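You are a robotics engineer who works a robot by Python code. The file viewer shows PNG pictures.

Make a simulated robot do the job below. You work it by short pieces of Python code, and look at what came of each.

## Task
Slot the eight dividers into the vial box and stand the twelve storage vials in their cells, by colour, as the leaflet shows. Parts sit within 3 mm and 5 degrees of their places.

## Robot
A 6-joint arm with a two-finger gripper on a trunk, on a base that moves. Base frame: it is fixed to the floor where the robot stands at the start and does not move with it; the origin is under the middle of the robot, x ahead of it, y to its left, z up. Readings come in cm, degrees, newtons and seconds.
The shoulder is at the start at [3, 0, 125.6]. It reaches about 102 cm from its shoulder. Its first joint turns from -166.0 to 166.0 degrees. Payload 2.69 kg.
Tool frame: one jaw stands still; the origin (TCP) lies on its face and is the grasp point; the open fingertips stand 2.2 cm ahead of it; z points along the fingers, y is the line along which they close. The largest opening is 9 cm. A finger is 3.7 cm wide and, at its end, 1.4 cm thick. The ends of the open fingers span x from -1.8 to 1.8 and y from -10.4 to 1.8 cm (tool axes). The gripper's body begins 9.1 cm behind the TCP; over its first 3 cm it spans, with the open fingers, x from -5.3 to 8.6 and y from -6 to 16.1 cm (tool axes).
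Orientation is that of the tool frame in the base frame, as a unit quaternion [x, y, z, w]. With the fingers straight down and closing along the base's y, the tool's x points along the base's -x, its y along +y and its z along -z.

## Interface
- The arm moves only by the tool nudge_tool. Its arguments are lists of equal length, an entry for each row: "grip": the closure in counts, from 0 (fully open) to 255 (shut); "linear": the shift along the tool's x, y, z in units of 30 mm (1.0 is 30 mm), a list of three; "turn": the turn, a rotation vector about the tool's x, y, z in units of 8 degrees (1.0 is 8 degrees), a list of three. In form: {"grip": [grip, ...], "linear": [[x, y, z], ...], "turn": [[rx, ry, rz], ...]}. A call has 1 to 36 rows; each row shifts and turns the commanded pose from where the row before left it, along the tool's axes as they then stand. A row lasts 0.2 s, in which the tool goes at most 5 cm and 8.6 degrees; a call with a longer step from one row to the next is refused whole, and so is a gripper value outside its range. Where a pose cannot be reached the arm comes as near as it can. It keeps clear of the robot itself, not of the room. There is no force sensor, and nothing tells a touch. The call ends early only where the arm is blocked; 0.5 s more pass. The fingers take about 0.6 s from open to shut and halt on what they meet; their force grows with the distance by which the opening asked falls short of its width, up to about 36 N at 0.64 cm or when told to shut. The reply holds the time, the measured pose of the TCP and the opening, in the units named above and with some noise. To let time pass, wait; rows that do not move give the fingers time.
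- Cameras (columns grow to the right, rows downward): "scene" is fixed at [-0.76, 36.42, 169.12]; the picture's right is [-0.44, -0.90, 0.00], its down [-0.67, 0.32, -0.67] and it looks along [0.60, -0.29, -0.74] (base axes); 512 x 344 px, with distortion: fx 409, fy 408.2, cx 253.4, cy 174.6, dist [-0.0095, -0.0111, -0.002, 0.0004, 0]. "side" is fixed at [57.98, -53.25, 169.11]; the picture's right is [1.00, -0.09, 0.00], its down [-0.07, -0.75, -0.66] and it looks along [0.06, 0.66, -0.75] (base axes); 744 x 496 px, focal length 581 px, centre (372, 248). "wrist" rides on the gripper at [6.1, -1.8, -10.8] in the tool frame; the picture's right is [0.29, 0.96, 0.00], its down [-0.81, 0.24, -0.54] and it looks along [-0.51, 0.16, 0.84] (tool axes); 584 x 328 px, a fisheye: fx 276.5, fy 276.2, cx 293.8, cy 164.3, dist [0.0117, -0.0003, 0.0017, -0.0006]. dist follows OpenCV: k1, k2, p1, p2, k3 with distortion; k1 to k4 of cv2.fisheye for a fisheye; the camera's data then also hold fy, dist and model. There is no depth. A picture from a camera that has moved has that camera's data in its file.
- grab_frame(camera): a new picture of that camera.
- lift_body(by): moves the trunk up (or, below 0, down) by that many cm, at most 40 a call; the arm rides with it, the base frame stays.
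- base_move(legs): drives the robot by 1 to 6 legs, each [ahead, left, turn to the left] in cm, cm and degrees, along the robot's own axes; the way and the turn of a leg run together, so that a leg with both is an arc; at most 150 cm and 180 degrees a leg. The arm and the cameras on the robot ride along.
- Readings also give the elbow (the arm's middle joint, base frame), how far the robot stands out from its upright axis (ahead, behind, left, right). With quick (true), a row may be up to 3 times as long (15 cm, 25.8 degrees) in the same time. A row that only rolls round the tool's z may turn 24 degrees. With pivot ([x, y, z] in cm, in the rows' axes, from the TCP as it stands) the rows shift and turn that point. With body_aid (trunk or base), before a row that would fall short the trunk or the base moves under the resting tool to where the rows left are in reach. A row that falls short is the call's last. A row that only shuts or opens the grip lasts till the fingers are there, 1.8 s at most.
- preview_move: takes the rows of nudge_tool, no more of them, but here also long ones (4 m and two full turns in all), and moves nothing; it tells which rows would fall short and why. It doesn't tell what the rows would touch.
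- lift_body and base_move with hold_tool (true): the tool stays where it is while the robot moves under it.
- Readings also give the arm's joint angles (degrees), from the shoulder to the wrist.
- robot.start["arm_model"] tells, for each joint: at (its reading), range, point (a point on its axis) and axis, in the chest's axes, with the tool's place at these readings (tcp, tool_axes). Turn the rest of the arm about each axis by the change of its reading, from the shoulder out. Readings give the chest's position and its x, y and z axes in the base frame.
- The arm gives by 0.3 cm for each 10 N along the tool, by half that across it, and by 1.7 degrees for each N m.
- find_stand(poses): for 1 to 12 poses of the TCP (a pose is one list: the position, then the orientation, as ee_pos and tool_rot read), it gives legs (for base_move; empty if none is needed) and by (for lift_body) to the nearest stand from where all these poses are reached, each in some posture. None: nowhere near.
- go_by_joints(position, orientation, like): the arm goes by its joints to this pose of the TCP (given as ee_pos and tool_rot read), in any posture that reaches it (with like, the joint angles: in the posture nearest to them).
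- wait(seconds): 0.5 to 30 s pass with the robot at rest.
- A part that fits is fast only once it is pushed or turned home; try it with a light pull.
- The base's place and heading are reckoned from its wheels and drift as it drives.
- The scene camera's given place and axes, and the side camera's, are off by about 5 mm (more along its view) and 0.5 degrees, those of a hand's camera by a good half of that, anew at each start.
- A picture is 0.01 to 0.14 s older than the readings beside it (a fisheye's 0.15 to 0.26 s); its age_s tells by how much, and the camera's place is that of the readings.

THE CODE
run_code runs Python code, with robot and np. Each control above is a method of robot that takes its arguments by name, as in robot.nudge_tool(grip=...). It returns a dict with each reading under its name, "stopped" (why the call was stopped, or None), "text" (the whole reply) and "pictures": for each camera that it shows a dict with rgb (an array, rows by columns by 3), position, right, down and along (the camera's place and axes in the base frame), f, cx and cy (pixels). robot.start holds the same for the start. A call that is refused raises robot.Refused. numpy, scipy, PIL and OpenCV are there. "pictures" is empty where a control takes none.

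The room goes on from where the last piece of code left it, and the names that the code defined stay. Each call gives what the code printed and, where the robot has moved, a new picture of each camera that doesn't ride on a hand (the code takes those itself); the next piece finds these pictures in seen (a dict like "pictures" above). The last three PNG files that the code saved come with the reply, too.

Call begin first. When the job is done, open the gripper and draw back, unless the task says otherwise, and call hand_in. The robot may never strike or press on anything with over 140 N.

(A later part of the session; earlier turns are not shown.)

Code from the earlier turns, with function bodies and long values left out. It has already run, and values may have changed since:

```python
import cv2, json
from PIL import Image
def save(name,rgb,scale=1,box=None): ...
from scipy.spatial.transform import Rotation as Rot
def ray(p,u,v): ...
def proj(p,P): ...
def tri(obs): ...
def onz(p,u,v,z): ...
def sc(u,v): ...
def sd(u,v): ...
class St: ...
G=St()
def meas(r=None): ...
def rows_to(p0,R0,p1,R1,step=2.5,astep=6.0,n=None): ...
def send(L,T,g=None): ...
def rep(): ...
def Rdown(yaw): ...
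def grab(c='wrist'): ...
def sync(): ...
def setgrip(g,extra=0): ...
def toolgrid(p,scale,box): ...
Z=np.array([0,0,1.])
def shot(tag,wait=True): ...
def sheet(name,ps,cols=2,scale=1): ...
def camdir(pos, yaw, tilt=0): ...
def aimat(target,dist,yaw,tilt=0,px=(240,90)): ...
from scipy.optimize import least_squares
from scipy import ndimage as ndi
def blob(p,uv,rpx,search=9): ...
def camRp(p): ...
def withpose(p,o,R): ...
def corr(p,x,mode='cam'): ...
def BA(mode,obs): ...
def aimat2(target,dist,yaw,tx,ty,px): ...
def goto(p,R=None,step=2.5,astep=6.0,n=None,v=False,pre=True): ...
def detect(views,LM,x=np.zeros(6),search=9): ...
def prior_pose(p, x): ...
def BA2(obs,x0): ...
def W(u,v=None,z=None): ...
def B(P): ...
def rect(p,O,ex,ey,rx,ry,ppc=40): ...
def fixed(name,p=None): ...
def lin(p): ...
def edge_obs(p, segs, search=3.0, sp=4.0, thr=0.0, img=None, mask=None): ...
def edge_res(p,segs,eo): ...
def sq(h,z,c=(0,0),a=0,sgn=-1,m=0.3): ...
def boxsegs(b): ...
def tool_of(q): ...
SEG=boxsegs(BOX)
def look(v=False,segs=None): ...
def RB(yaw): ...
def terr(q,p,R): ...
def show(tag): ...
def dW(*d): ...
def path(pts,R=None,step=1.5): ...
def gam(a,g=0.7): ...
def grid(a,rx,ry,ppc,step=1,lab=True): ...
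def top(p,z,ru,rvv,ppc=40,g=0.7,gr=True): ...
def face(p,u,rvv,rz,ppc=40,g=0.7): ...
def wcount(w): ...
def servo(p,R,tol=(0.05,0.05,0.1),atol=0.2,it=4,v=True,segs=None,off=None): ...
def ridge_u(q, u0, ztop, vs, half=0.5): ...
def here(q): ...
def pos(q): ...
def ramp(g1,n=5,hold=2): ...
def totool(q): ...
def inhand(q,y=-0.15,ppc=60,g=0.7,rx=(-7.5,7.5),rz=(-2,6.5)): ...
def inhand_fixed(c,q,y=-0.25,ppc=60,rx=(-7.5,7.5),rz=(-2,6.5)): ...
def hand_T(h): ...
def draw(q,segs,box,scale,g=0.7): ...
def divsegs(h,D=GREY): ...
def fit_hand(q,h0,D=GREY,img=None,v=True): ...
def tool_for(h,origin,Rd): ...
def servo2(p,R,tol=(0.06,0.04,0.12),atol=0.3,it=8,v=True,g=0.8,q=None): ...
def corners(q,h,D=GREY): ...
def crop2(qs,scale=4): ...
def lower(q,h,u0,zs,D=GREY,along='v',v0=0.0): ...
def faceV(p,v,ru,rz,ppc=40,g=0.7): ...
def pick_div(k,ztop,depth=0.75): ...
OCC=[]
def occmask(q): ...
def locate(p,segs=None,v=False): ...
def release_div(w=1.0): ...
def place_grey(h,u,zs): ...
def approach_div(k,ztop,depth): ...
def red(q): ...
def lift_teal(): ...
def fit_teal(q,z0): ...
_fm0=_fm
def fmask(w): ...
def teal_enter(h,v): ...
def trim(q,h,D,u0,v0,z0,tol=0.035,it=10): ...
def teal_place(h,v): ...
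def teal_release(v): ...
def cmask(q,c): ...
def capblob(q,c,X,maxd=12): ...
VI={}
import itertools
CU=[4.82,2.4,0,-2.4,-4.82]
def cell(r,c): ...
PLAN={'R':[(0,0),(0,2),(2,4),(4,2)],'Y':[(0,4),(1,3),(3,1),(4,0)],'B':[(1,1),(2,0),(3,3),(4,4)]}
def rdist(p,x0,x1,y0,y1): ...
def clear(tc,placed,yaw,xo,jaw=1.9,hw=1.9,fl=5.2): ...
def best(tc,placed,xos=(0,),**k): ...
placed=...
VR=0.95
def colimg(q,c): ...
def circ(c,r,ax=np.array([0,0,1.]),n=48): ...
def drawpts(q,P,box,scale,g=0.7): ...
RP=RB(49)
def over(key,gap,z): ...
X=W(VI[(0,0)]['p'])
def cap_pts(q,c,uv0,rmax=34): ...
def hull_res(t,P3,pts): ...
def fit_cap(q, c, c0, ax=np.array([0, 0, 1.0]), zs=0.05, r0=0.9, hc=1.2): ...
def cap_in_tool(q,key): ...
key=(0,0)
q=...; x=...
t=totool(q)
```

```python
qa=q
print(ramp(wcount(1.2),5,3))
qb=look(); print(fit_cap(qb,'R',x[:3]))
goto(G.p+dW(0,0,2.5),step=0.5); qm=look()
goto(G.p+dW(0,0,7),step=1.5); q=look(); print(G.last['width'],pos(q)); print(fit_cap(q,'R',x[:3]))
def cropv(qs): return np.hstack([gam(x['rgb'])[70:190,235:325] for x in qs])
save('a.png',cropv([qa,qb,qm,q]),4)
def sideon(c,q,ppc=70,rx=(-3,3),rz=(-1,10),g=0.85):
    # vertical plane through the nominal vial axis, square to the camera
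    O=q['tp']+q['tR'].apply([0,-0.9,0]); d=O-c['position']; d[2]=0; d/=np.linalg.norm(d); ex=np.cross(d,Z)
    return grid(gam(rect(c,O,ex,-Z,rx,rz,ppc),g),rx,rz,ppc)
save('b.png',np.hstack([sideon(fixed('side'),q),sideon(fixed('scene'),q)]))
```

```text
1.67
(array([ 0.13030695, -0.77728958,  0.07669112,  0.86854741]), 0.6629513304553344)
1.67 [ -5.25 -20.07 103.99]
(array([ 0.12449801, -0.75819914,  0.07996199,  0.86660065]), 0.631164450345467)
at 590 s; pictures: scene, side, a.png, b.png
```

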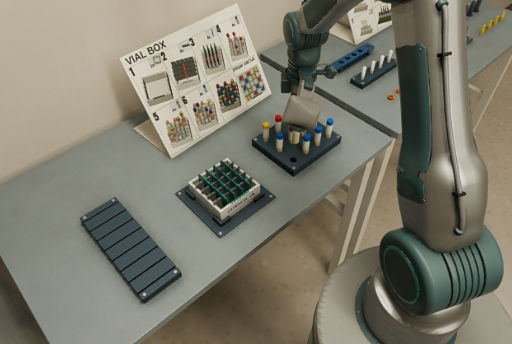

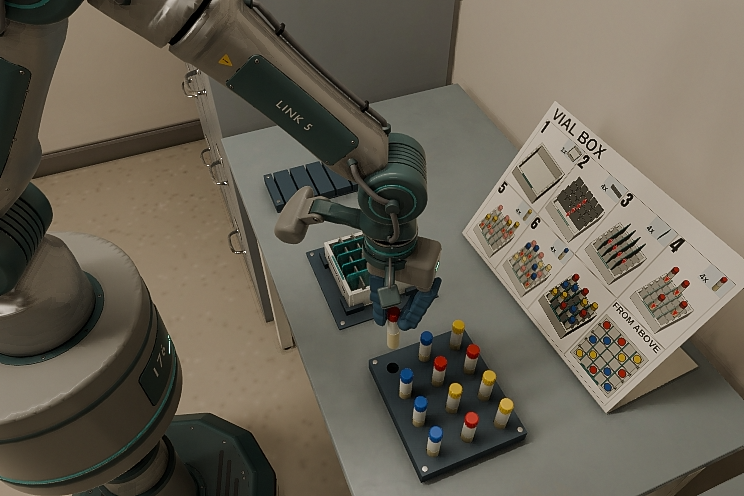

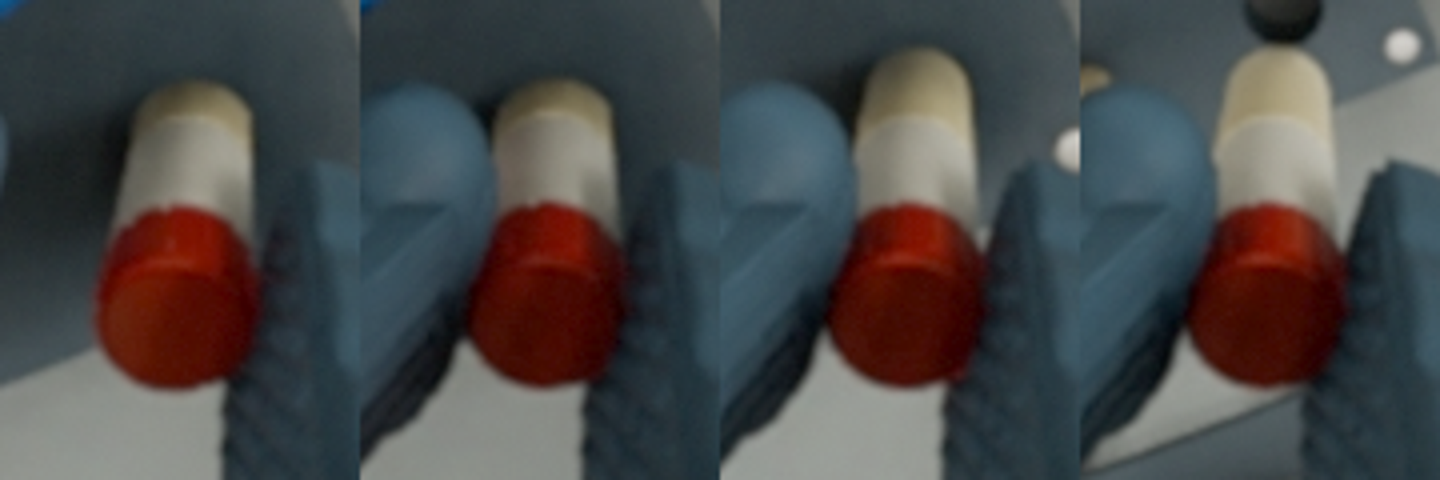

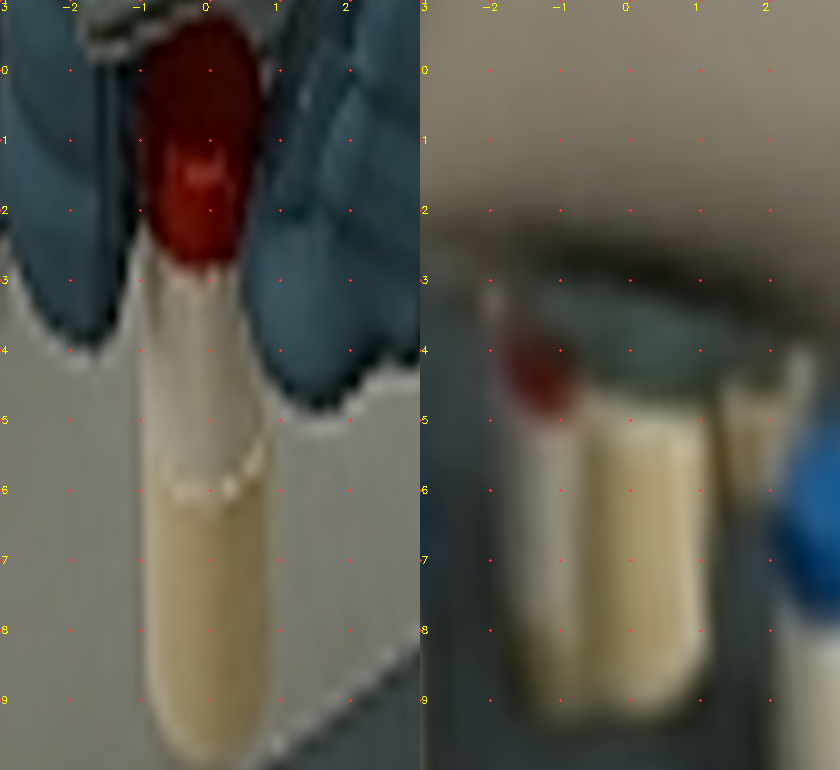

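```python
LV=8.3; RB_=0.91
def body_pts(v,r=None):
    # v: x0,y0,z0 (top), x1,y1 (bottom)
    r=RB_ if r is None else r
    a=np.array(v[:3]); b=np.array([v[3],v[4],v[2]+LV]); ax=(b-a)/np.linalg.norm(b-a)
    return np.vstack([circ(a+ax*1.3,r,ax,64),circ(b-ax*0.15,r,ax,64),circ(b,r-0.15,ax,64)])
def body_edges(t,g,v,search,zmin=4.0):
    P=body_pts(v); uv=proj(t,P); h=cv2.convexHull(uv.astype(np.float32))[:,0]
    a=np.array(v[:3]); b=np.array([v[3],v[4],v[2]+LV]); ub=proj(t,b)[0]; um=proj(t,a+(b-a)*zmin/LV)[0]; dirn=(ub-um)/np.linalg.norm(ub-um)
    hs=np.vstack([h,h[:1]]); s_=np.r_[0,np.cumsum(np.linalg.norm(np.diff(hs,axis=0),axis=1))]
    ss=np.arange(0,s_[-1],1.0); pts=np.stack([np.interp(ss,s_,hs[:,0]),np.interp(ss,s_,hs[:,1])],1)
    tg=np.roll(pts,-1,0)-np.roll(pts,1,0); tg/=np.linalg.norm(tg,axis=1)[:,None]; nr=np.stack([-tg[:,1],tg[:,0]],1)
    nr*=np.sign(((pts-pts.mean(0))*nr).sum(1))[:,None]
    ts=np.arange(-search-1.5,search+1.51,0.25); out=[]
    for p_,n_ in zip(pts,nr):
        if (p_-um)@dirn<0: continue
        Q=p_+ts[:,None]*n_; pr=ndi.map_coordinates(g,[Q[:,1],Q[:,0]],order=1)
        d=-ndi.gaussian_filter1d(pr,2.5,order=1,mode='nearest')*4; k=6+np.argmax(d[6:-6])
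        if k<=6 or k>=len(d)-7 or d[k]<0.08*pr[k]: continue
        out.append(p_+n_*(ts[k]+0.125*(d[k-1]-d[k+1])/(d[k-1]-2*d[k]+d[k+1]-1e-12)))
    return np.array(out)
def fit_vial(q,c,z0,v=True):
    t=totool(q); cp,e=fit_cap(q,c,np.array([0.05,-0.78,z0]),zs=0.02)
    g=(q['rgb'][...,0].astype(np.float32)/255)**1.5
    x=np.array([cp[0],-0.88,RB_])
    for srch in (5,2.5,1.5):
        pts=body_edges(t,g,[*cp[:3],x[0],x[1]],srch)
        def f(x):
            r=hull_res(t,body_pts([*cp[:3],x[0],x[1]],x[2]),pts)/0.3
            return np.r_[np.sign(r)*np.sqrt(np.log1p(r**2)),(x[2]-RB_)/0.02]
        s_=least_squares(f,x,jac=lambda x:np.array([(f(x+e*0.01)-f(x-e*0.01))/0.02 for e in np.eye(3)]).T); x=s_.x
    vv_=np.r_[cp[:3],x[:2]]
    if v: print('vial',vv_.round(2),'r',x[2].round(3),'n',len(pts),'res',np.median(np.abs(s_.fun[:-1])).round(2),'cap res',round(e,2))
    a=drawpts(t,np.vstack([circ(cp[:3],cp[3]),circ(np.array([x[0],x[1],cp[2]+LV]),x[2])]),(235,70,325,190),6)
    for u_,v_ in pts: cv2.circle(a,(int((u_-235+.5)*6),int((v_-70+.5)*6)),1,(255,0,255),-1)
    return vv_,a
V0,a=fit_vial(q,'R',0.1)
def vial_world(q,v):
    return B(q['tp']+q['tR'].apply(v[:3])),B(q['tp']+q['tR'].apply([v[3],v[4],v[2]+LV]))
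def vial_overlay(c,q,v,ppc=70,rx=(-2.5,2.5),rz=(-1,10.5)):
    a,b=[W(x) for x in vial_world(q,v)]; d=b-c['position']; d[2]=0; d/=np.linalg.norm(d); ex=np.cross(d,Z); O=np.array([b[0],b[1],a[2]])
    im=np.ascontiguousarray(gam(rect(c,O,ex,-Z,rx,rz,ppc),0.85))
    for P in np.vstack([circ(a,0.88),circ(b,RB_)]+[a+(b-a)*t_+s*RB_*ex for t_ in np.linspace(0,1,30) for s in (-1,1)]):
        r_=P-c['position']; X=c['position']+r_*((O-c['position'])@d)/(r_@d)-O
        cv2.circle(im,(int((X@ex-rx[0])*ppc),int((-X[2]-rz[0])*ppc)),1,(0,255,0),-1)
    return im
save('a.png',a); save('b.png',np.hstack([vial_overlay(fixed('side'),q,V0),vial_overlay(fixed('scene'),q,V0)]))
```

```text
vial [ 0.11 -0.76  0.1   0.09 -0.91] r 0.904 n 81 res 0.32 cap res 0.64
at 590 s; pictures: a.png, b.png
```

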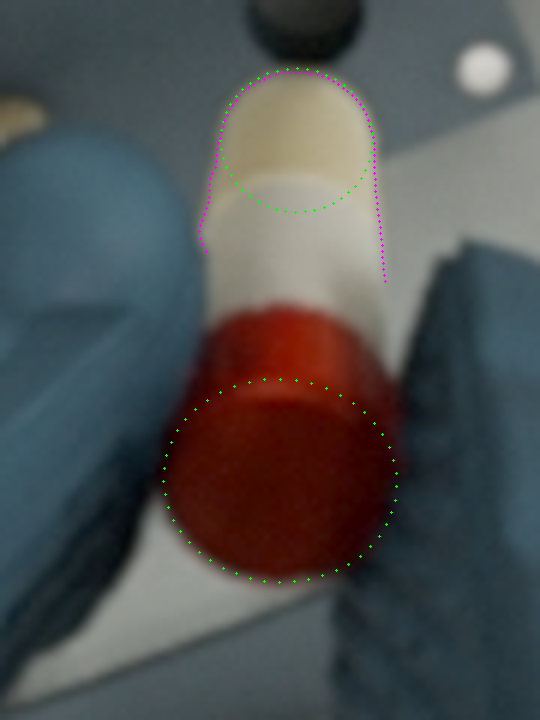

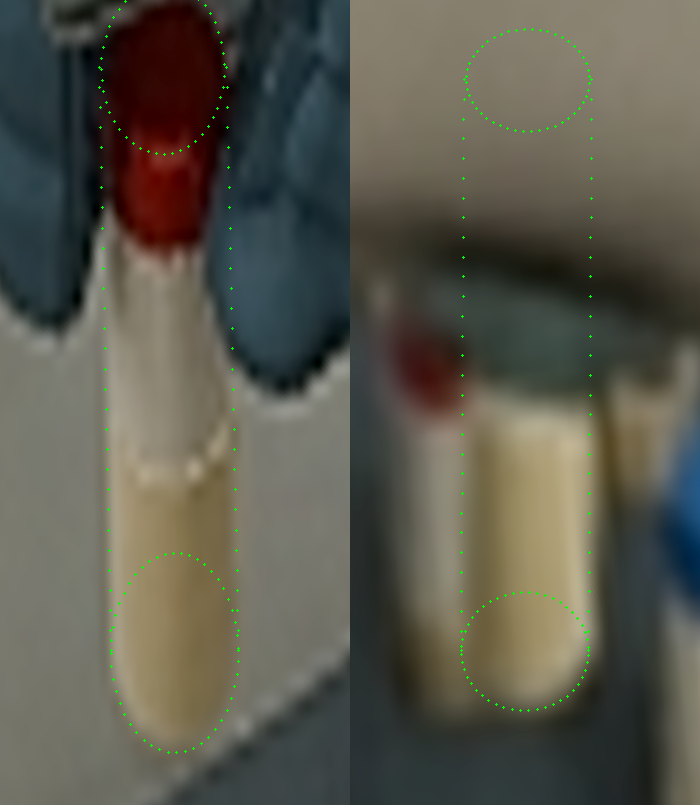

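```python
def fmask(w):
    m=_fm0(w)
    if w<0.5: cv2.fillPoly(m,[np.int32([[320,10],[358,12],[326,120],[290,120]])],1)
    if 1.2<w<2.6: cv2.fillPoly(m,[np.int32([[266,76],[303,76],[306,170],[255,170]])],1)
    return m
def tool_for_vial(v,yaw,bottom):
    a=np.array(v[:3]); b=np.array([v[3],v[4],v[2]+LV]); ax=(b-a)/np.linalg.norm(b-a)
    cr=np.cross(ax,[0,0,1.]); Rc=Rot.from_rotvec(cr/max(np.linalg.norm(cr),1e-9)*np.arcsin(np.linalg.norm(cr)))
    R=RB(yaw)*Rc
    return bottom-R.apply(b),R
def foot_servo(v,tgt,q=None,tol=0.05,it=8):
    log=[]
    for i in range(it+1):
        q=look() if (q is None or i>0) else q
        a,b=vial_world(q,v); e=tgt-b; log.append(e.round(2).tolist())
        if (np.abs(e[:2]).max()<tol and abs(e[2])<0.15) or i==it: break
        goto(G.p+dW(*(np.where(np.abs(e)>[0.025,0.025,0.08],e,0)*0.8)))
    print('foot servo',len(log),log[0],log[-1],'top',a.round(2))
    return q
def vial_hover(v,rc,yaw):
    c=cell(*rc); pt_,Rt_=tool_for_vial(v,yaw,W(c[0],c[1],93.4))
    goto(np.array([G.p[0],G.p[1],104.6]))
    goto(np.array([pt_[0],pt_[1],104.6]),Rt_,step=2,astep=5)
    goto(pt_+dW(0,0,2.6)); q=look(); a,b=vial_world(q,v)
    aa=(q['tR']*Rt_.inv()).as_rotvec()
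    G.p,G.R=q['tp'],q['tR']; goto(pt_,Rt_,step=0.8)
    return foot_servo(v,np.array([c[0],c[1],93.4]))
q=vial_hover(V0,(0,0),49); locate(q,v=True)
cellsegs=[(W(u,-5.8,92),W(u,5.8,92)) for u in (-3.6,-1.2,1.2,3.6)]+[(W(-5.8,v,92.95),W(5.8,v,92.95)) for v in (-3.6,-1.2,1.2,3.6)]
save('a.png',draw(q,SEG+cellsegs,(130,0,460,280),4))
save('b.png',np.hstack([vial_overlay(fixed('side'),q,V0,60,(-4,4),(-1,12)),vial_overlay(fixed('scene'),q,V0,60,(-4,4),(-1,12))]))
```

```text
foot servo 5 [0.11, 0.05, 0.02] [0.04, 0.01, 0.06] top [  4.8    4.8  101.64]
loc: edges 141 pts 2 med 0.21773782112709963 d [-0.098  0.018  0.103] [-0.02  0.04  0.05]
at 601 s; pictures: scene, side, a.png, b.png
```

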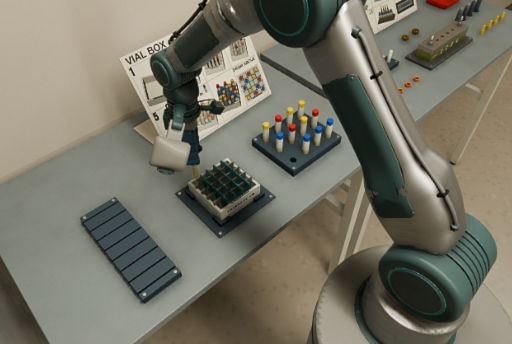

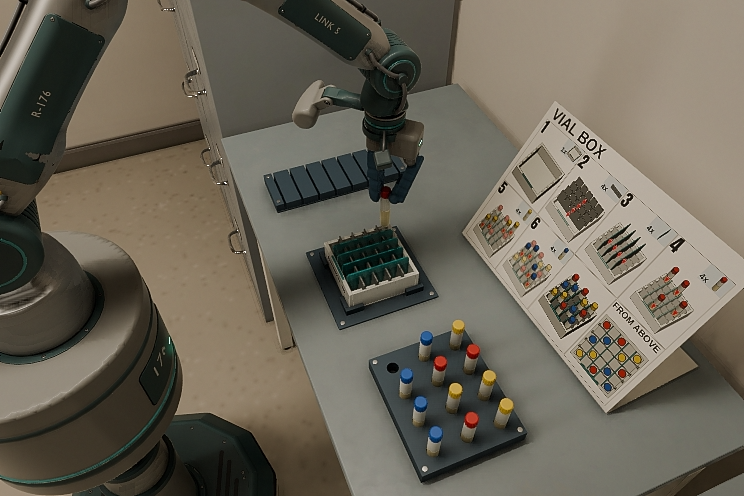

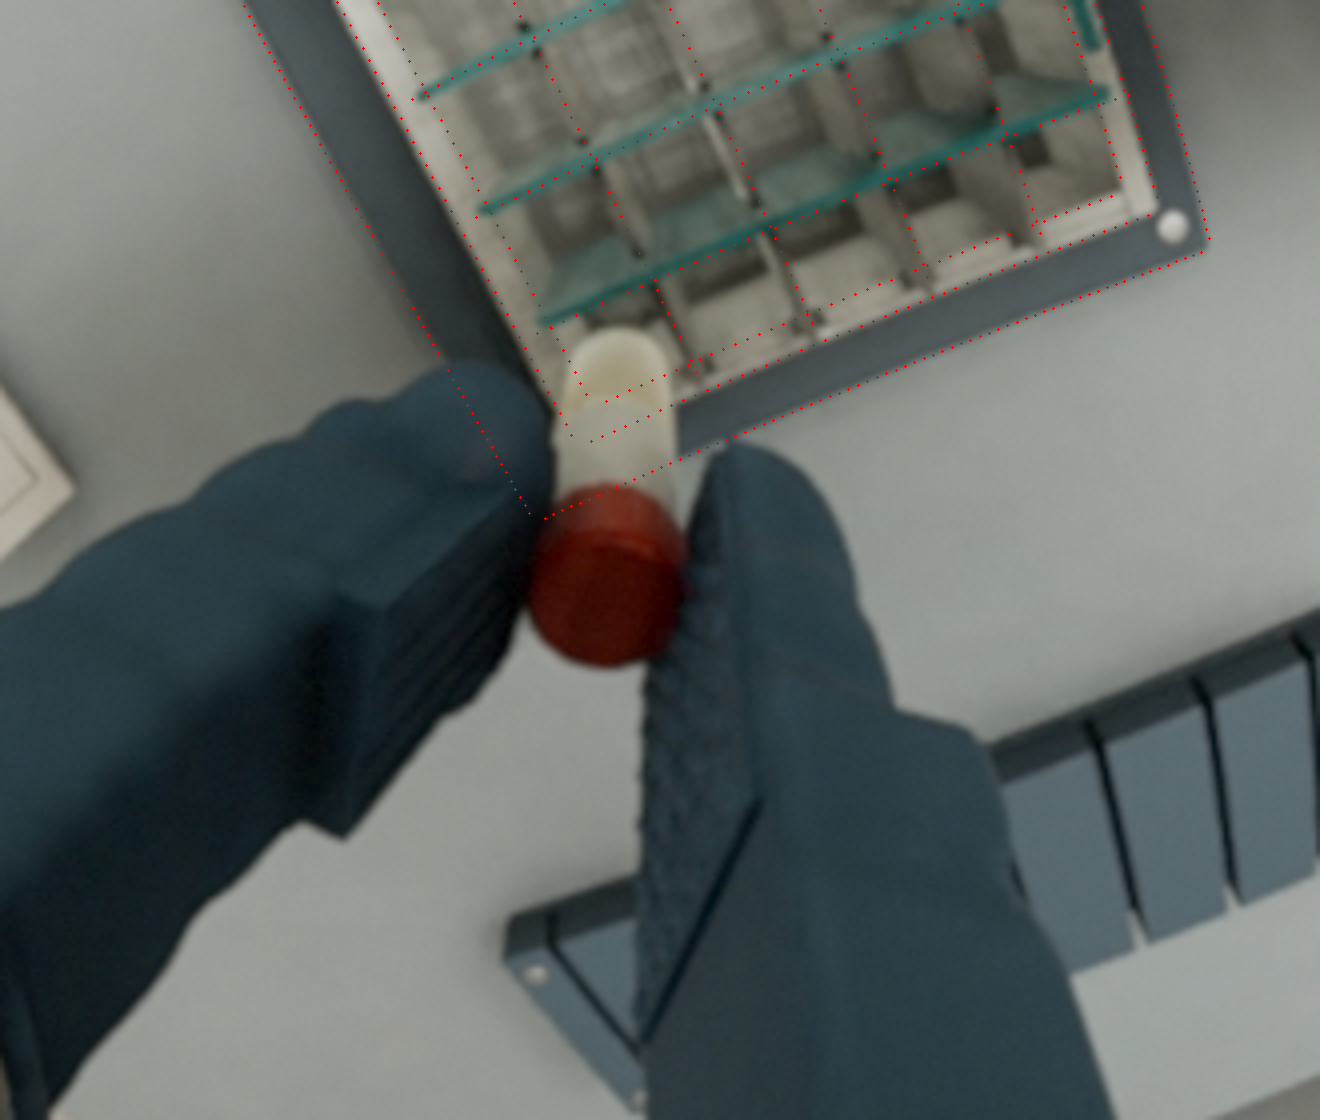

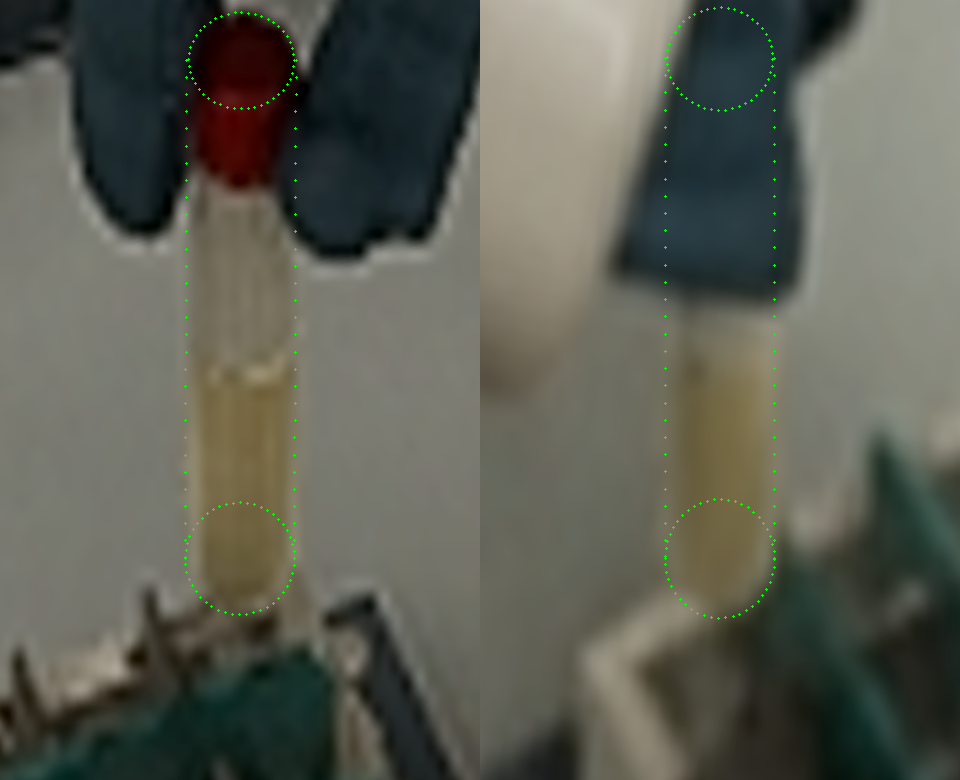

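```python
def vial_lower(q,v,col,rc,zs):
    c=cell(*rc); qs=[q]; ref=fit_cap(q,col,np.array(v[:3]),zs=0.02)[0]
    for zb in zs:
        a,b=vial_world(q,v); e=c-b[:2]; e=np.where(np.abs(e)>0.04,e*0.7,0)
        goto(G.p+dW(e[0],e[1],zb-b[2]),step=0.35)
        q=look(); qs.append(q); a,b=vial_world(q,v); cp=fit_cap(q,col,np.array(v[:3]),zs=0.02)[0]
        print('  ->',zb,'foot err',(b-[c[0],c[1],zb]).round(2),'cap shift',(cp-ref)[:2].round(2),G.last['width'])
        if b[2]-zb>0.3 or np.abs(cp-ref)[:2].max()>0.08:
            save('a.png',cropv(qs),2.5); raise RuntimeError('vial held up or shifted')
        if zb>91 and np.abs(b[:2]-c).max()>0.08:
            q=foot_servo(v,np.array([c[0],c[1],b[2]]),q,tol=0.06,it=4)
    save('a.png',cropv(qs),2.5)
    return q
q=vial_lower(q,V0,'R',(0,0),[92.4,91.4,90.5,88.8,87.3]); print(pos(q))
d=fixed('side'); save('b.png',d['rgb'],6,(315,170,445,315))
```

```text
-> 92.4 foot err [-0.1   0.02  0.04] cap shift [-0.01  0.  ] 1.67
foot servo 2 [0.1, -0.02, 0.0] [-0.01, -0.02, 0.03] top [  4.85   4.83 100.71]
  -> 91.4 foot err [ 0.17 -0.    0.07] cap shift [-0.01 -0.  ] 1.67
foot servo 2 [-0.17, 0.0, 0.0] [-0.03, 0.05, 0.06] top [ 4.87  4.75 99.71]
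  -> 90.5 foot err [ 0.02 -0.01 -0.01] cap shift [-0.03  0.01] 1.67
  -> 88.8 foot err [ 0.05 -0.03  0.14] cap shift [-0.02 -0.  ] 1.67
  -> 87.3 foot err [ 0.07 -0.02 -0.11] cap shift [-0.02 -0.01] 1.67
[ 4.42  5.37 95.61]
at 611 s; pictures: scene, side, a.png, b.png
```

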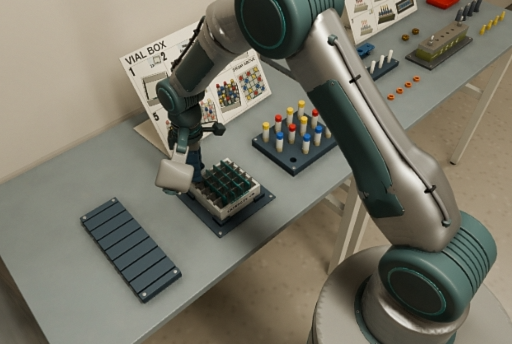

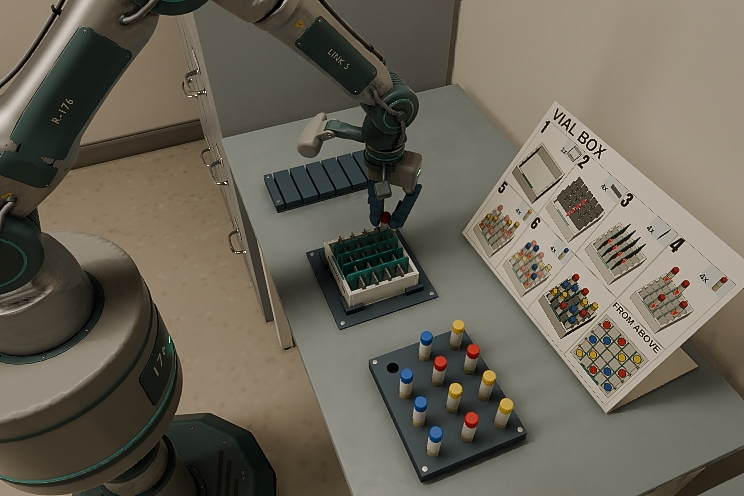

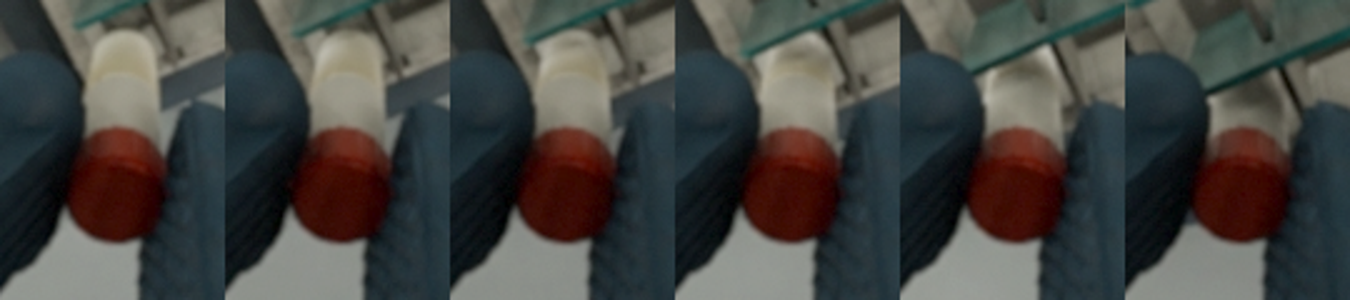

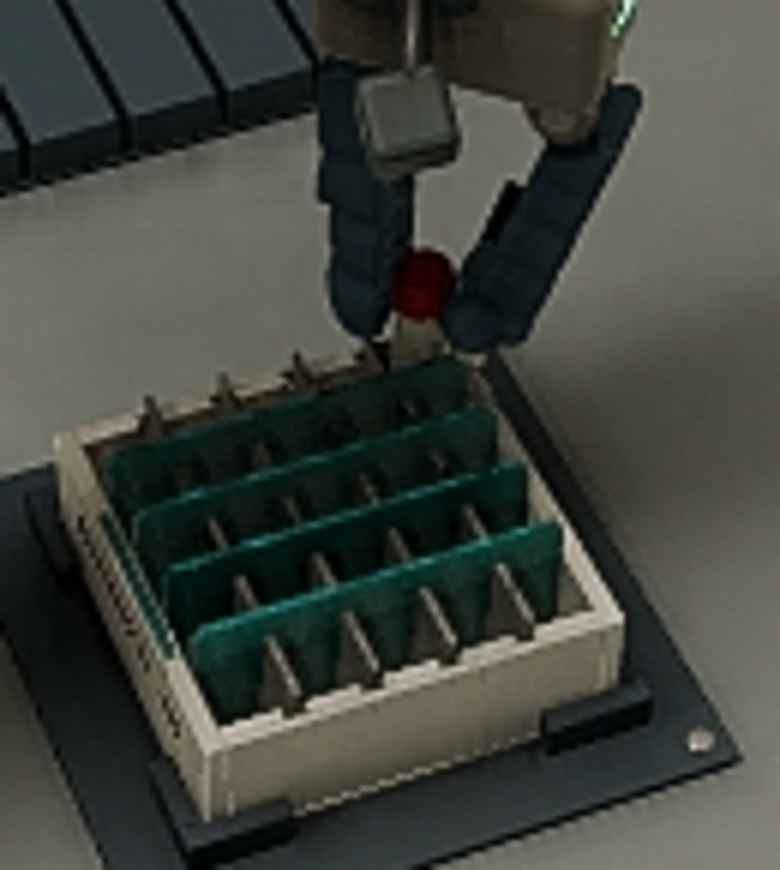

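```python
PLACED={}
def vial_release(col,rc,w=2.35):
    ramp(wcount(w),4,2); q2=look()
    goto(G.p+G.R.apply([0,0.12,0])); goto(G.p+dW(0,0,2.8),step=0.6); q3=look()
    goto(G.p+dW(0,0,3.0))
    c=cell(*rc); PLACED[rc]=col; OCC.append((c[0]-.95,c[0]+.95,c[1]-.95,c[1]+.95,92,95.4))
    c0=q3['tR'].inv().apply(W(c[0],c[1],95.25)-q3['tp']); x,e=fit_cap(q3,col,c0,zs=0.02)
    print('placed',rc,'cap off',(B(q3['tp']+q3['tR'].apply(x[:3]))-[c[0],c[1],95.25]).round(2),'r',x[3].round(2),round(e,2))
    return q2,q3
def vial_pick(key,xo=0.0):
    col=VI[key]['c']
    setgrip(wcount(3.2))
    goto(np.array([G.p[0],G.p[1],max(G.p[2],101)]))
    goto(over(key,0.4,101)-RP.apply([xo,0,0]),RP); goto(over(key,0.4,97.4)-RP.apply([xo,0,0]))
    q=servo2(G.p,RP,tol=(0.12,0.12,0.15),atol=0.3,it=3,v=False)
    x,e,c0=cap_in_tool(q,key); print('hover',x.round(2),round(e,2),c0.round(2))
    assert np.abs(x[:2]-c0[:2]).max()<0.3 and -1.7<x[1]<-1.15
    goto(G.p+G.R.apply([x[0]-xo,x[1]+1.3,0])+dW(0,0,94.62-G.p[2]),step=0.7)
    for i in range(4):
        q=look(); x,e,c0=cap_in_tool(q,key); print('down',pos(q),x.round(2),round(e,2))
        dz=94.62-B(q['tp'])[2]
        if x[1]>-0.95 and abs(x[0]-xo)<0.15 and abs(dz)<0.15: break
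        goto(G.p+G.R.apply([x[0]-xo if abs(x[0]-xo)>0.06 else 0,min(0,x[1]+0.87),0])+dW(0,0,dz if abs(dz)>0.1 else 0))
    qa=q; w=ramp(wcount(1.2),5,3); assert 1.5<w<1.9,w
    qb=look(); cb=fit_cap(qb,col,x[:3],zs=0.02)[0]
    goto(G.p+dW(0,0,2.5),step=0.5); goto(np.array([G.p[0],G.p[1],104.3]),step=1.5)
    # a dark, empty patch of the rack behind the vial
    goto(G.p+RP.apply([1.6,0,0]))
    q=look(); v,a=fit_vial(q,col,x[2]); print('slip',(v[:2]-cb[:2]).round(2),'w',G.last['width'])
    save('b.png',np.hstack([cv2.resize(cropv([qa,qb]),(1080,720),interpolation=cv2.INTER_CUBIC),a]),0.6)
    return q,v
q2,q3=vial_release('R',(0,0)); save('a.png',cropv([q,q2,q3]),3)
q,V1=vial_pick((1,1))
save('c.png',np.hstack([vial_overlay(fixed('side'),q,V1,50),vial_overlay(fixed('scene'),q,V1,50)]))
```

```text
placed (0, 0) cap off [0.02 0.21 0.  ] r 0.78 0.93
hover [-0.07 -1.4   2.81  0.88] 0.3 [-0.   -1.37  2.81]
down [  0.07 -24.61  94.7 ] [ 0.02 -1.29  0.19  0.89] 0.52
down [  0.32 -24.96  94.76] [-0.08 -0.86  0.25  0.9 ] 0.56
vial [-0.07 -0.77  0.25 -0.   -0.91] r 0.902 n 80 res 0.2 cap res 0.63
slip [ 0.02 -0.01] w 1.66
at 635 s; pictures: scene, side, a.png, b.png, c.png
```

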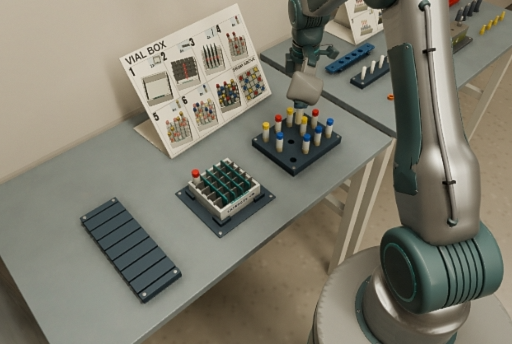

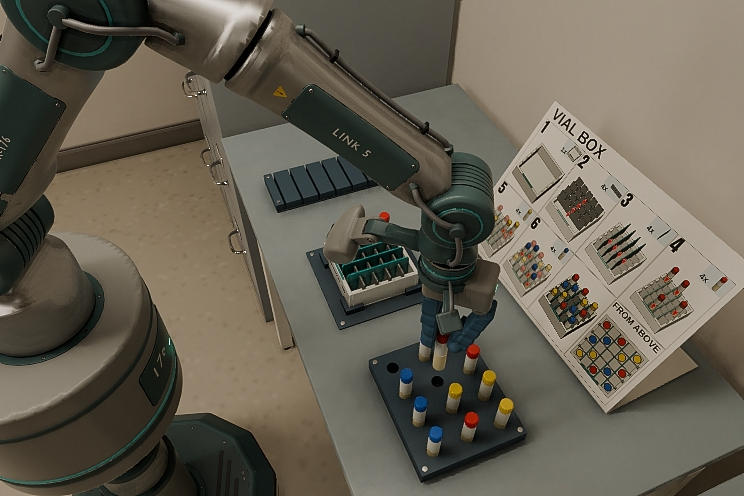

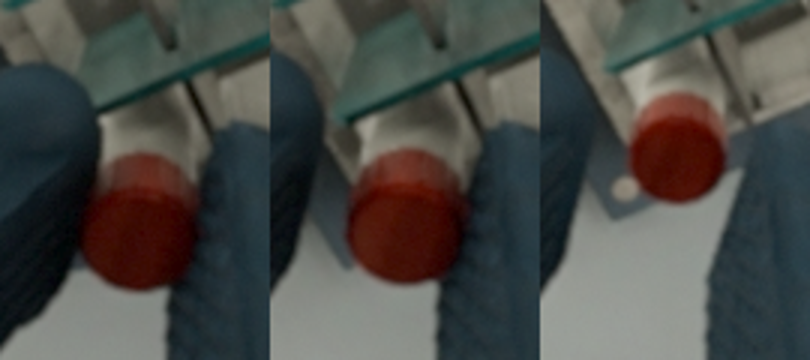

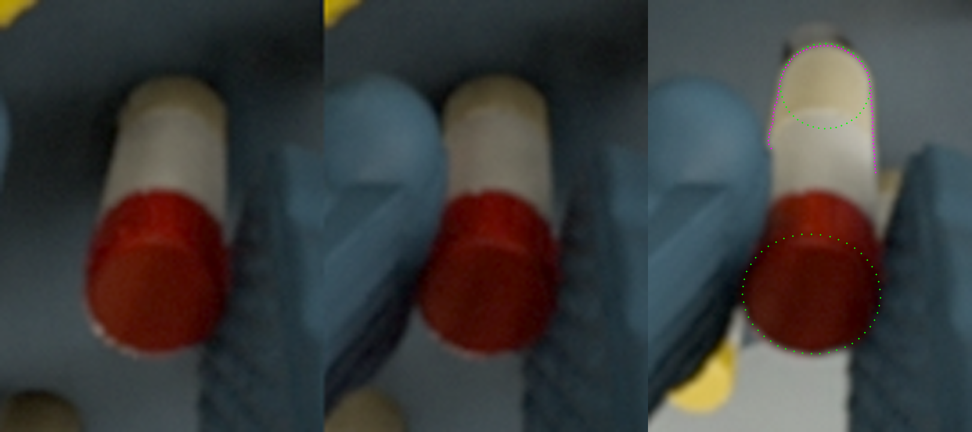

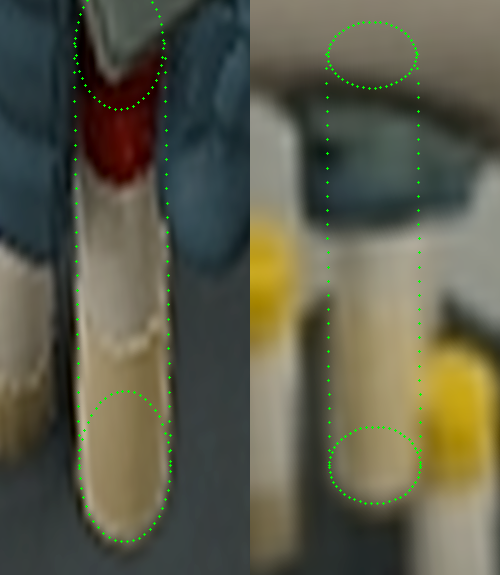

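```python
def vial_place(v,col,rc,yaw,zend=87.2):
    xo=(v[0]+v[3])/2
    print('clearance',round(clear(rc,list(PLACED),yaw,xo),2) if PLACED else None)
    q=vial_hover(v,rc,yaw)
    a,b=vial_world(q,v); assert np.abs(b[:2]-cell(*rc)).max()<0.1
    zs=[92.4,91.4,90.5]+([88.8,zend] if zend<88.3 else [zend])
    q=vial_lower(q,v,col,rc,zs); print(pos(q))
    return q
q=vial_place(V1,'R',(0,2),49)
q2,q3=vial_release('R',(0,2))
d=fixed('side'); save('c.png',d['rgb'],5,(315,170,445,315))
q,V2=vial_pick((2,1))
```

```text
clearance 0.85
foot servo 3 [0.05, -0.03, 0.07] [0.02, 0.01, 0.08] top [  4.81  -0.01 101.62]
  -> 92.4 foot err [-0.11 -0.01  0.03] cap shift [-0.  0.] 1.59
foot servo 2 [0.11, 0.01, 0.0] [0.02, 0.04, -0.05] top [  4.83  -0.03 100.78]
  -> 91.4 foot err [ 0.1  -0.02  0.06] cap shift [-0.01 -0.01] 1.59
foot servo 2 [-0.1, 0.02, 0.0] [0.05, -0.02, 0.03] top [ 4.79  0.03 99.74]
  -> 90.5 foot err [ 0.06  0.05 -0.08] cap shift [-0.04 -0.01] 1.59
  -> 88.8 foot err [ 0.1  -0.05  0.06] cap shift [-0.05  0.01] 1.59
  -> 87.2 foot err [ 0.01  0.01 -0.04] cap shift [-0.05 -0.  ] 1.59
[ 4.23  0.46 95.72]
placed (0, 2) cap off [0.02 0.11 0.  ] r 0.82 0.72
hover [-0.06 -1.38  2.94  0.88] 0.41 [ 0.04 -1.35  2.94]
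down [  5.59 -24.64  94.67] [ 0.02 -1.26  0.16  0.89] 0.45
down [  5.89 -24.83  94.73] [ 0.01 -0.84  0.22  0.9 ] 0.48
vial [-0.09 -0.76  0.22 -0.05 -0.91] r 0.908 n 79 res 0.28 cap res 0.66
slip [0.02 0.  ] w 1.63
at 676 s; pictures: scene, side, a.png, c.png, b.png
```

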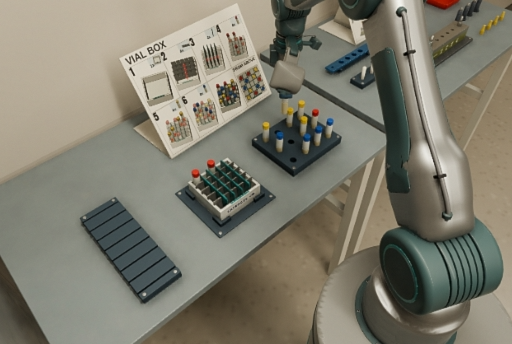

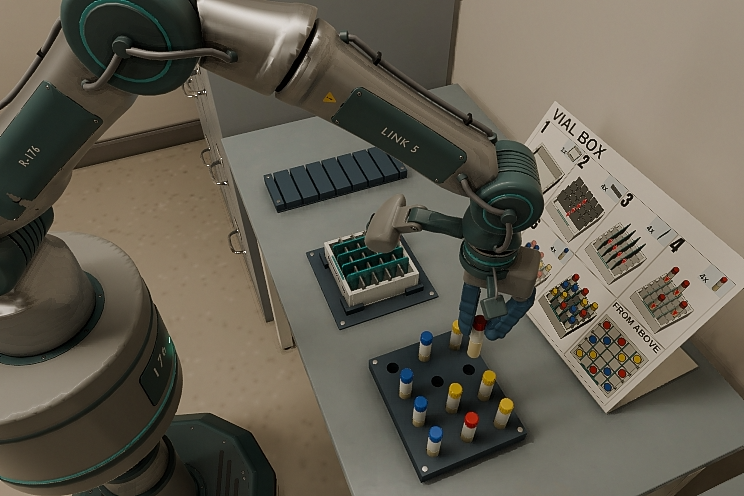

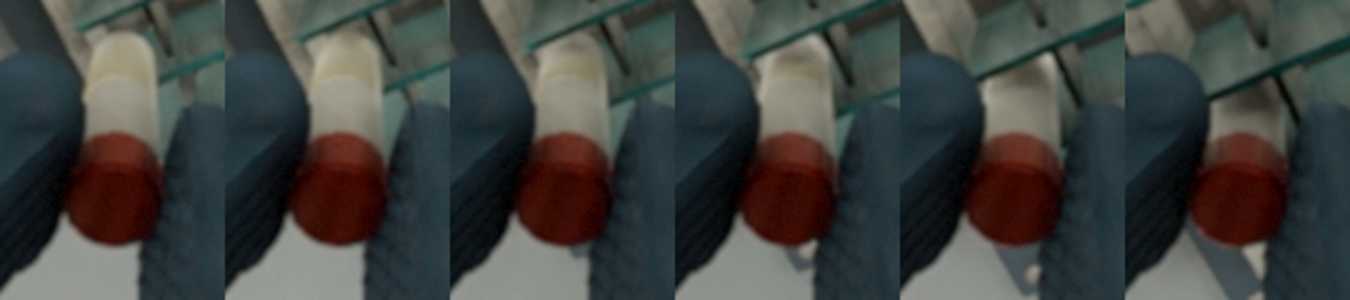

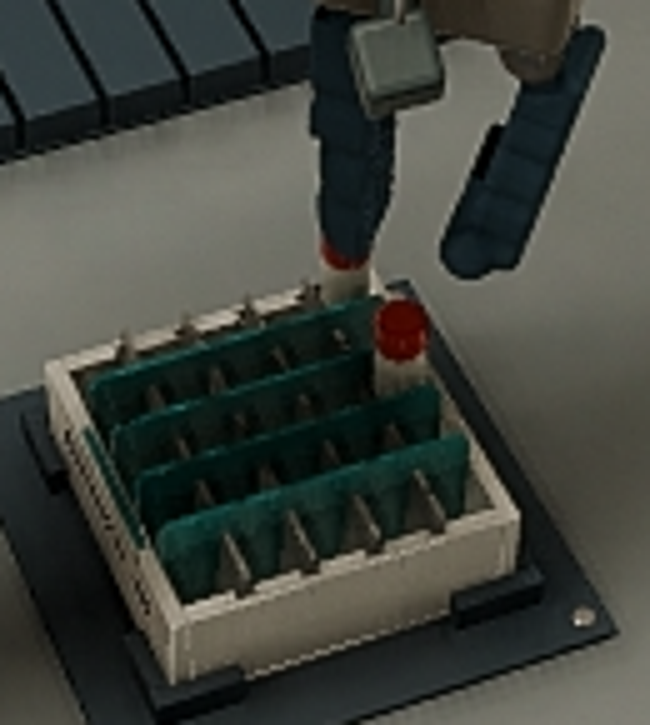

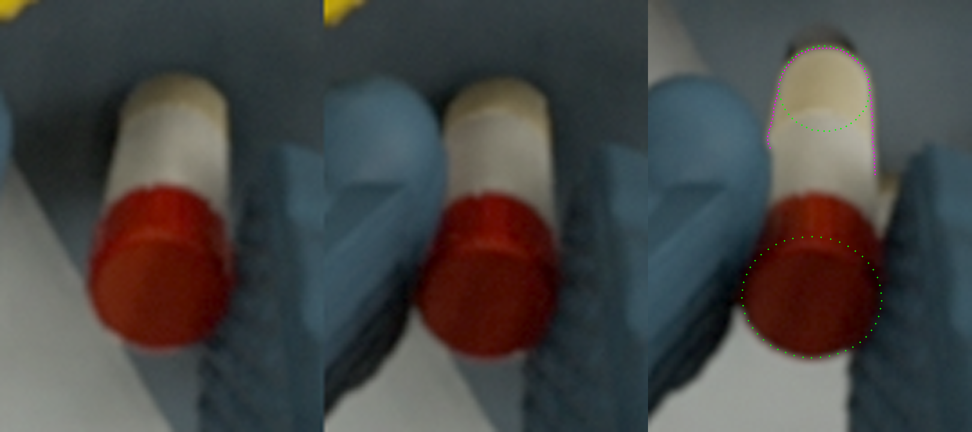

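```python
q=vial_place(V2,'R',(2,4),49)
q2,q3=vial_release('R',(2,4))
d=fixed('side'); save('c.png',d['rgb'],4,(315,170,445,315))
q,V3=vial_pick((1,3))
```

```text
clearance 4.04
foot servo 3 [-0.09, -0.07, -0.04] [0.01, 0.01, 0.0] top [ -0.03  -4.84 101.7 ]
  -> 92.4 foot err [-0.04 -0.17 -0.08] cap shift [-0.02 -0.  ] 1.63
foot servo 4 [0.04, 0.17, 0.0] [-0.05, -0.02, 0.01] top [  0.04  -4.82 100.61]
  -> 91.4 foot err [ 0.1  -0.02  0.04] cap shift [-0.02  0.  ] 1.63
foot servo 5 [-0.1, 0.02, 0.0] [-0.04, 0.02, -0.04] top [ 0.03 -4.86 99.79]
  -> 90.5 foot err [-0.03  0.02 -0.02] cap shift [-0.03 -0.01] 1.63
  -> 88.8 foot err [-0.04 -0.18 -0.06] cap shift [-0.05 -0.01] 1.63
  -> 87.2 foot err [-0.11  0.12  0.01] cap shift [-0.08  0.01] 1.63
[-0.77 -4.29 95.74]
placed (2, 4) cap off [-0.07  0.13  0.  ] r 0.84 0.43
hover [-0.09 -1.46  2.87  0.89] 0.59 [-0.03 -1.42  2.87]
down [ -0.05 -34.16  94.57] [-0.04 -1.43  0.06  0.89] 0.65
down [  0.44 -34.57  94.6 ] [-0.07 -0.81  0.09  0.91] 0.59
vial [-0.04 -0.77  0.09  0.06 -0.87] r 0.91 n 81 res 0.34 cap res 0.92
slip [-0.  0.] w 1.61
at 722 s; pictures: scene, side, a.png, c.png, b.png
```

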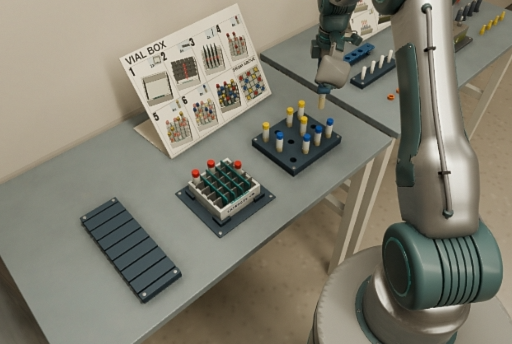

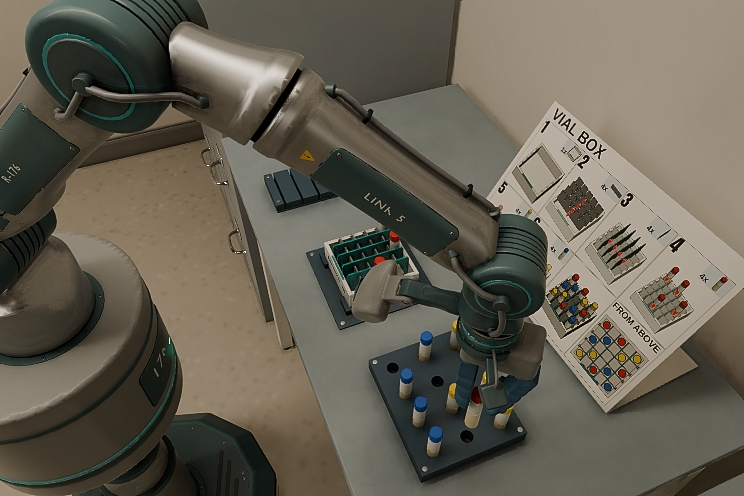

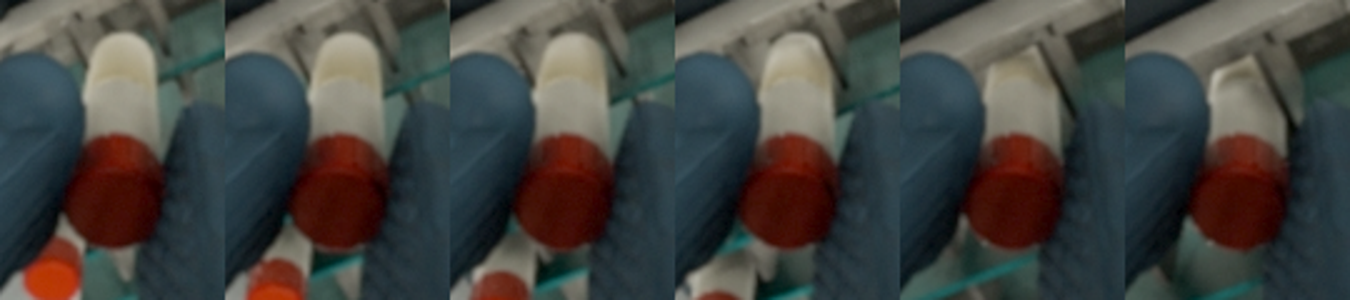

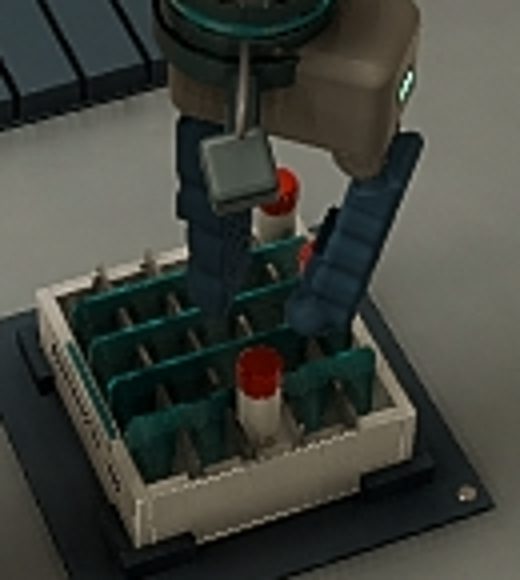

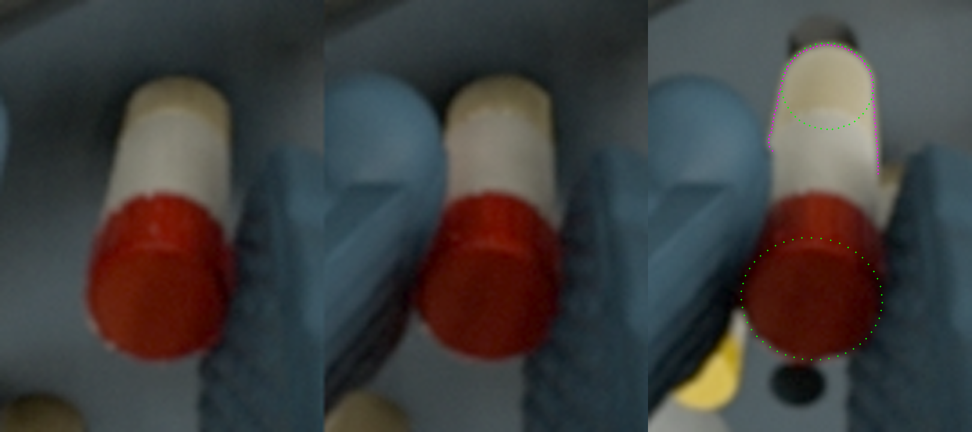

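```python
def cap_sig(q,col,v):
    uv0=proj(totool(q),np.array(v[:3]))[0]; pts=cap_pts(q,col,uv0)-uv0
    r=np.linalg.norm(pts,axis=1); a=np.degrees(np.arctan2(pts[:,1],pts[:,0]))
    return np.array([np.median(r[(a>60)&(a<120)]),np.median(r[(a>135)&(a<175)])])
def vial_lower(q,v,col,rc,zs):
    c=cell(*rc); qs=[q]; ref=cap_sig(q,col,v)
    for zb in zs:
        a,b=vial_world(q,v); e=c-b[:2]; e=np.where(np.abs(e)>0.04,e*0.6,0)
        goto(G.p+dW(e[0],e[1],zb-b[2]),step=0.35)
        q=look(); qs.append(q); a,b=vial_world(q,v); cp=cap_sig(q,col,v)
        print('  ->',zb,'foot err',(b-[c[0],c[1],zb]).round(2),'cap px',(cp-ref).round(1),G.last['width'])
        if b[2]-zb>0.3 or np.abs(cp-ref).max()>1.6:
            save('a.png',cropv(qs),2.5); G.qs=qs; raise RuntimeError('vial held up or shifted')
        if zb>91 and np.abs(b[:2]-c).max()>0.08:
            q=foot_servo(v,np.array([c[0],c[1],b[2]]),q,tol=0.06,it=4)
    save('a.png',cropv(qs),2.5)
    return q
q=vial_place(V3,'R',(4,2),49)
q2,q3=vial_release('R',(4,2))
d=fixed('side'); save('c.png',d['rgb'],4,(315,170,445,315))
q,V4=vial_pick((2,0))
```

```text
clearance 1.6
foot servo 2 [-0.08, -0.05, 0.11] [0.01, 0.0, 0.03] top [ -4.83   0.01 101.67]
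  -> 92.4 foot err [-0.12  0.13  0.07] cap px [ 0.2 -0.1] 1.61
foot servo 4 [0.12, -0.13, 0.0] [-0.05, -0.0, -0.04] top [ -4.77   0.02 100.81]
  -> 91.4 foot err [ 0.   -0.   -0.03] cap px [0.2 0. ] 1.63
  -> 90.5 foot err [ 0.05 -0.02 -0.  ] cap px [0.4 0.1] 1.63
  -> 88.8 foot err [-0.02 -0.06  0.09] cap px [0.3 0.8] 1.61
  -> 87.2 foot err [-0.03 -0.16  0.08] cap px [0.7 0.1] 1.61
[-5.46  0.32 95.68]
placed (4, 2) cap off [-0.06 -0.08 -0.  ] r 0.85 0.55
hover [-0.06 -1.32  2.98  0.89] 0.22 [ 0.04 -1.32  2.98]
down [  5.63 -19.91  94.7 ] [-0.02 -1.16  0.18  0.89] 0.45
down [  5.72 -20.11  94.59] [-0.11 -0.94  0.08  0.91] 0.47
vial [-0.12 -0.78  0.08 -0.07 -0.99] r 0.901 n 78 res 0.22 cap res 0.78
slip [-0.01  0.  ] w 1.61
at 767 s; pictures: scene, side, a.png, c.png, b.png
```

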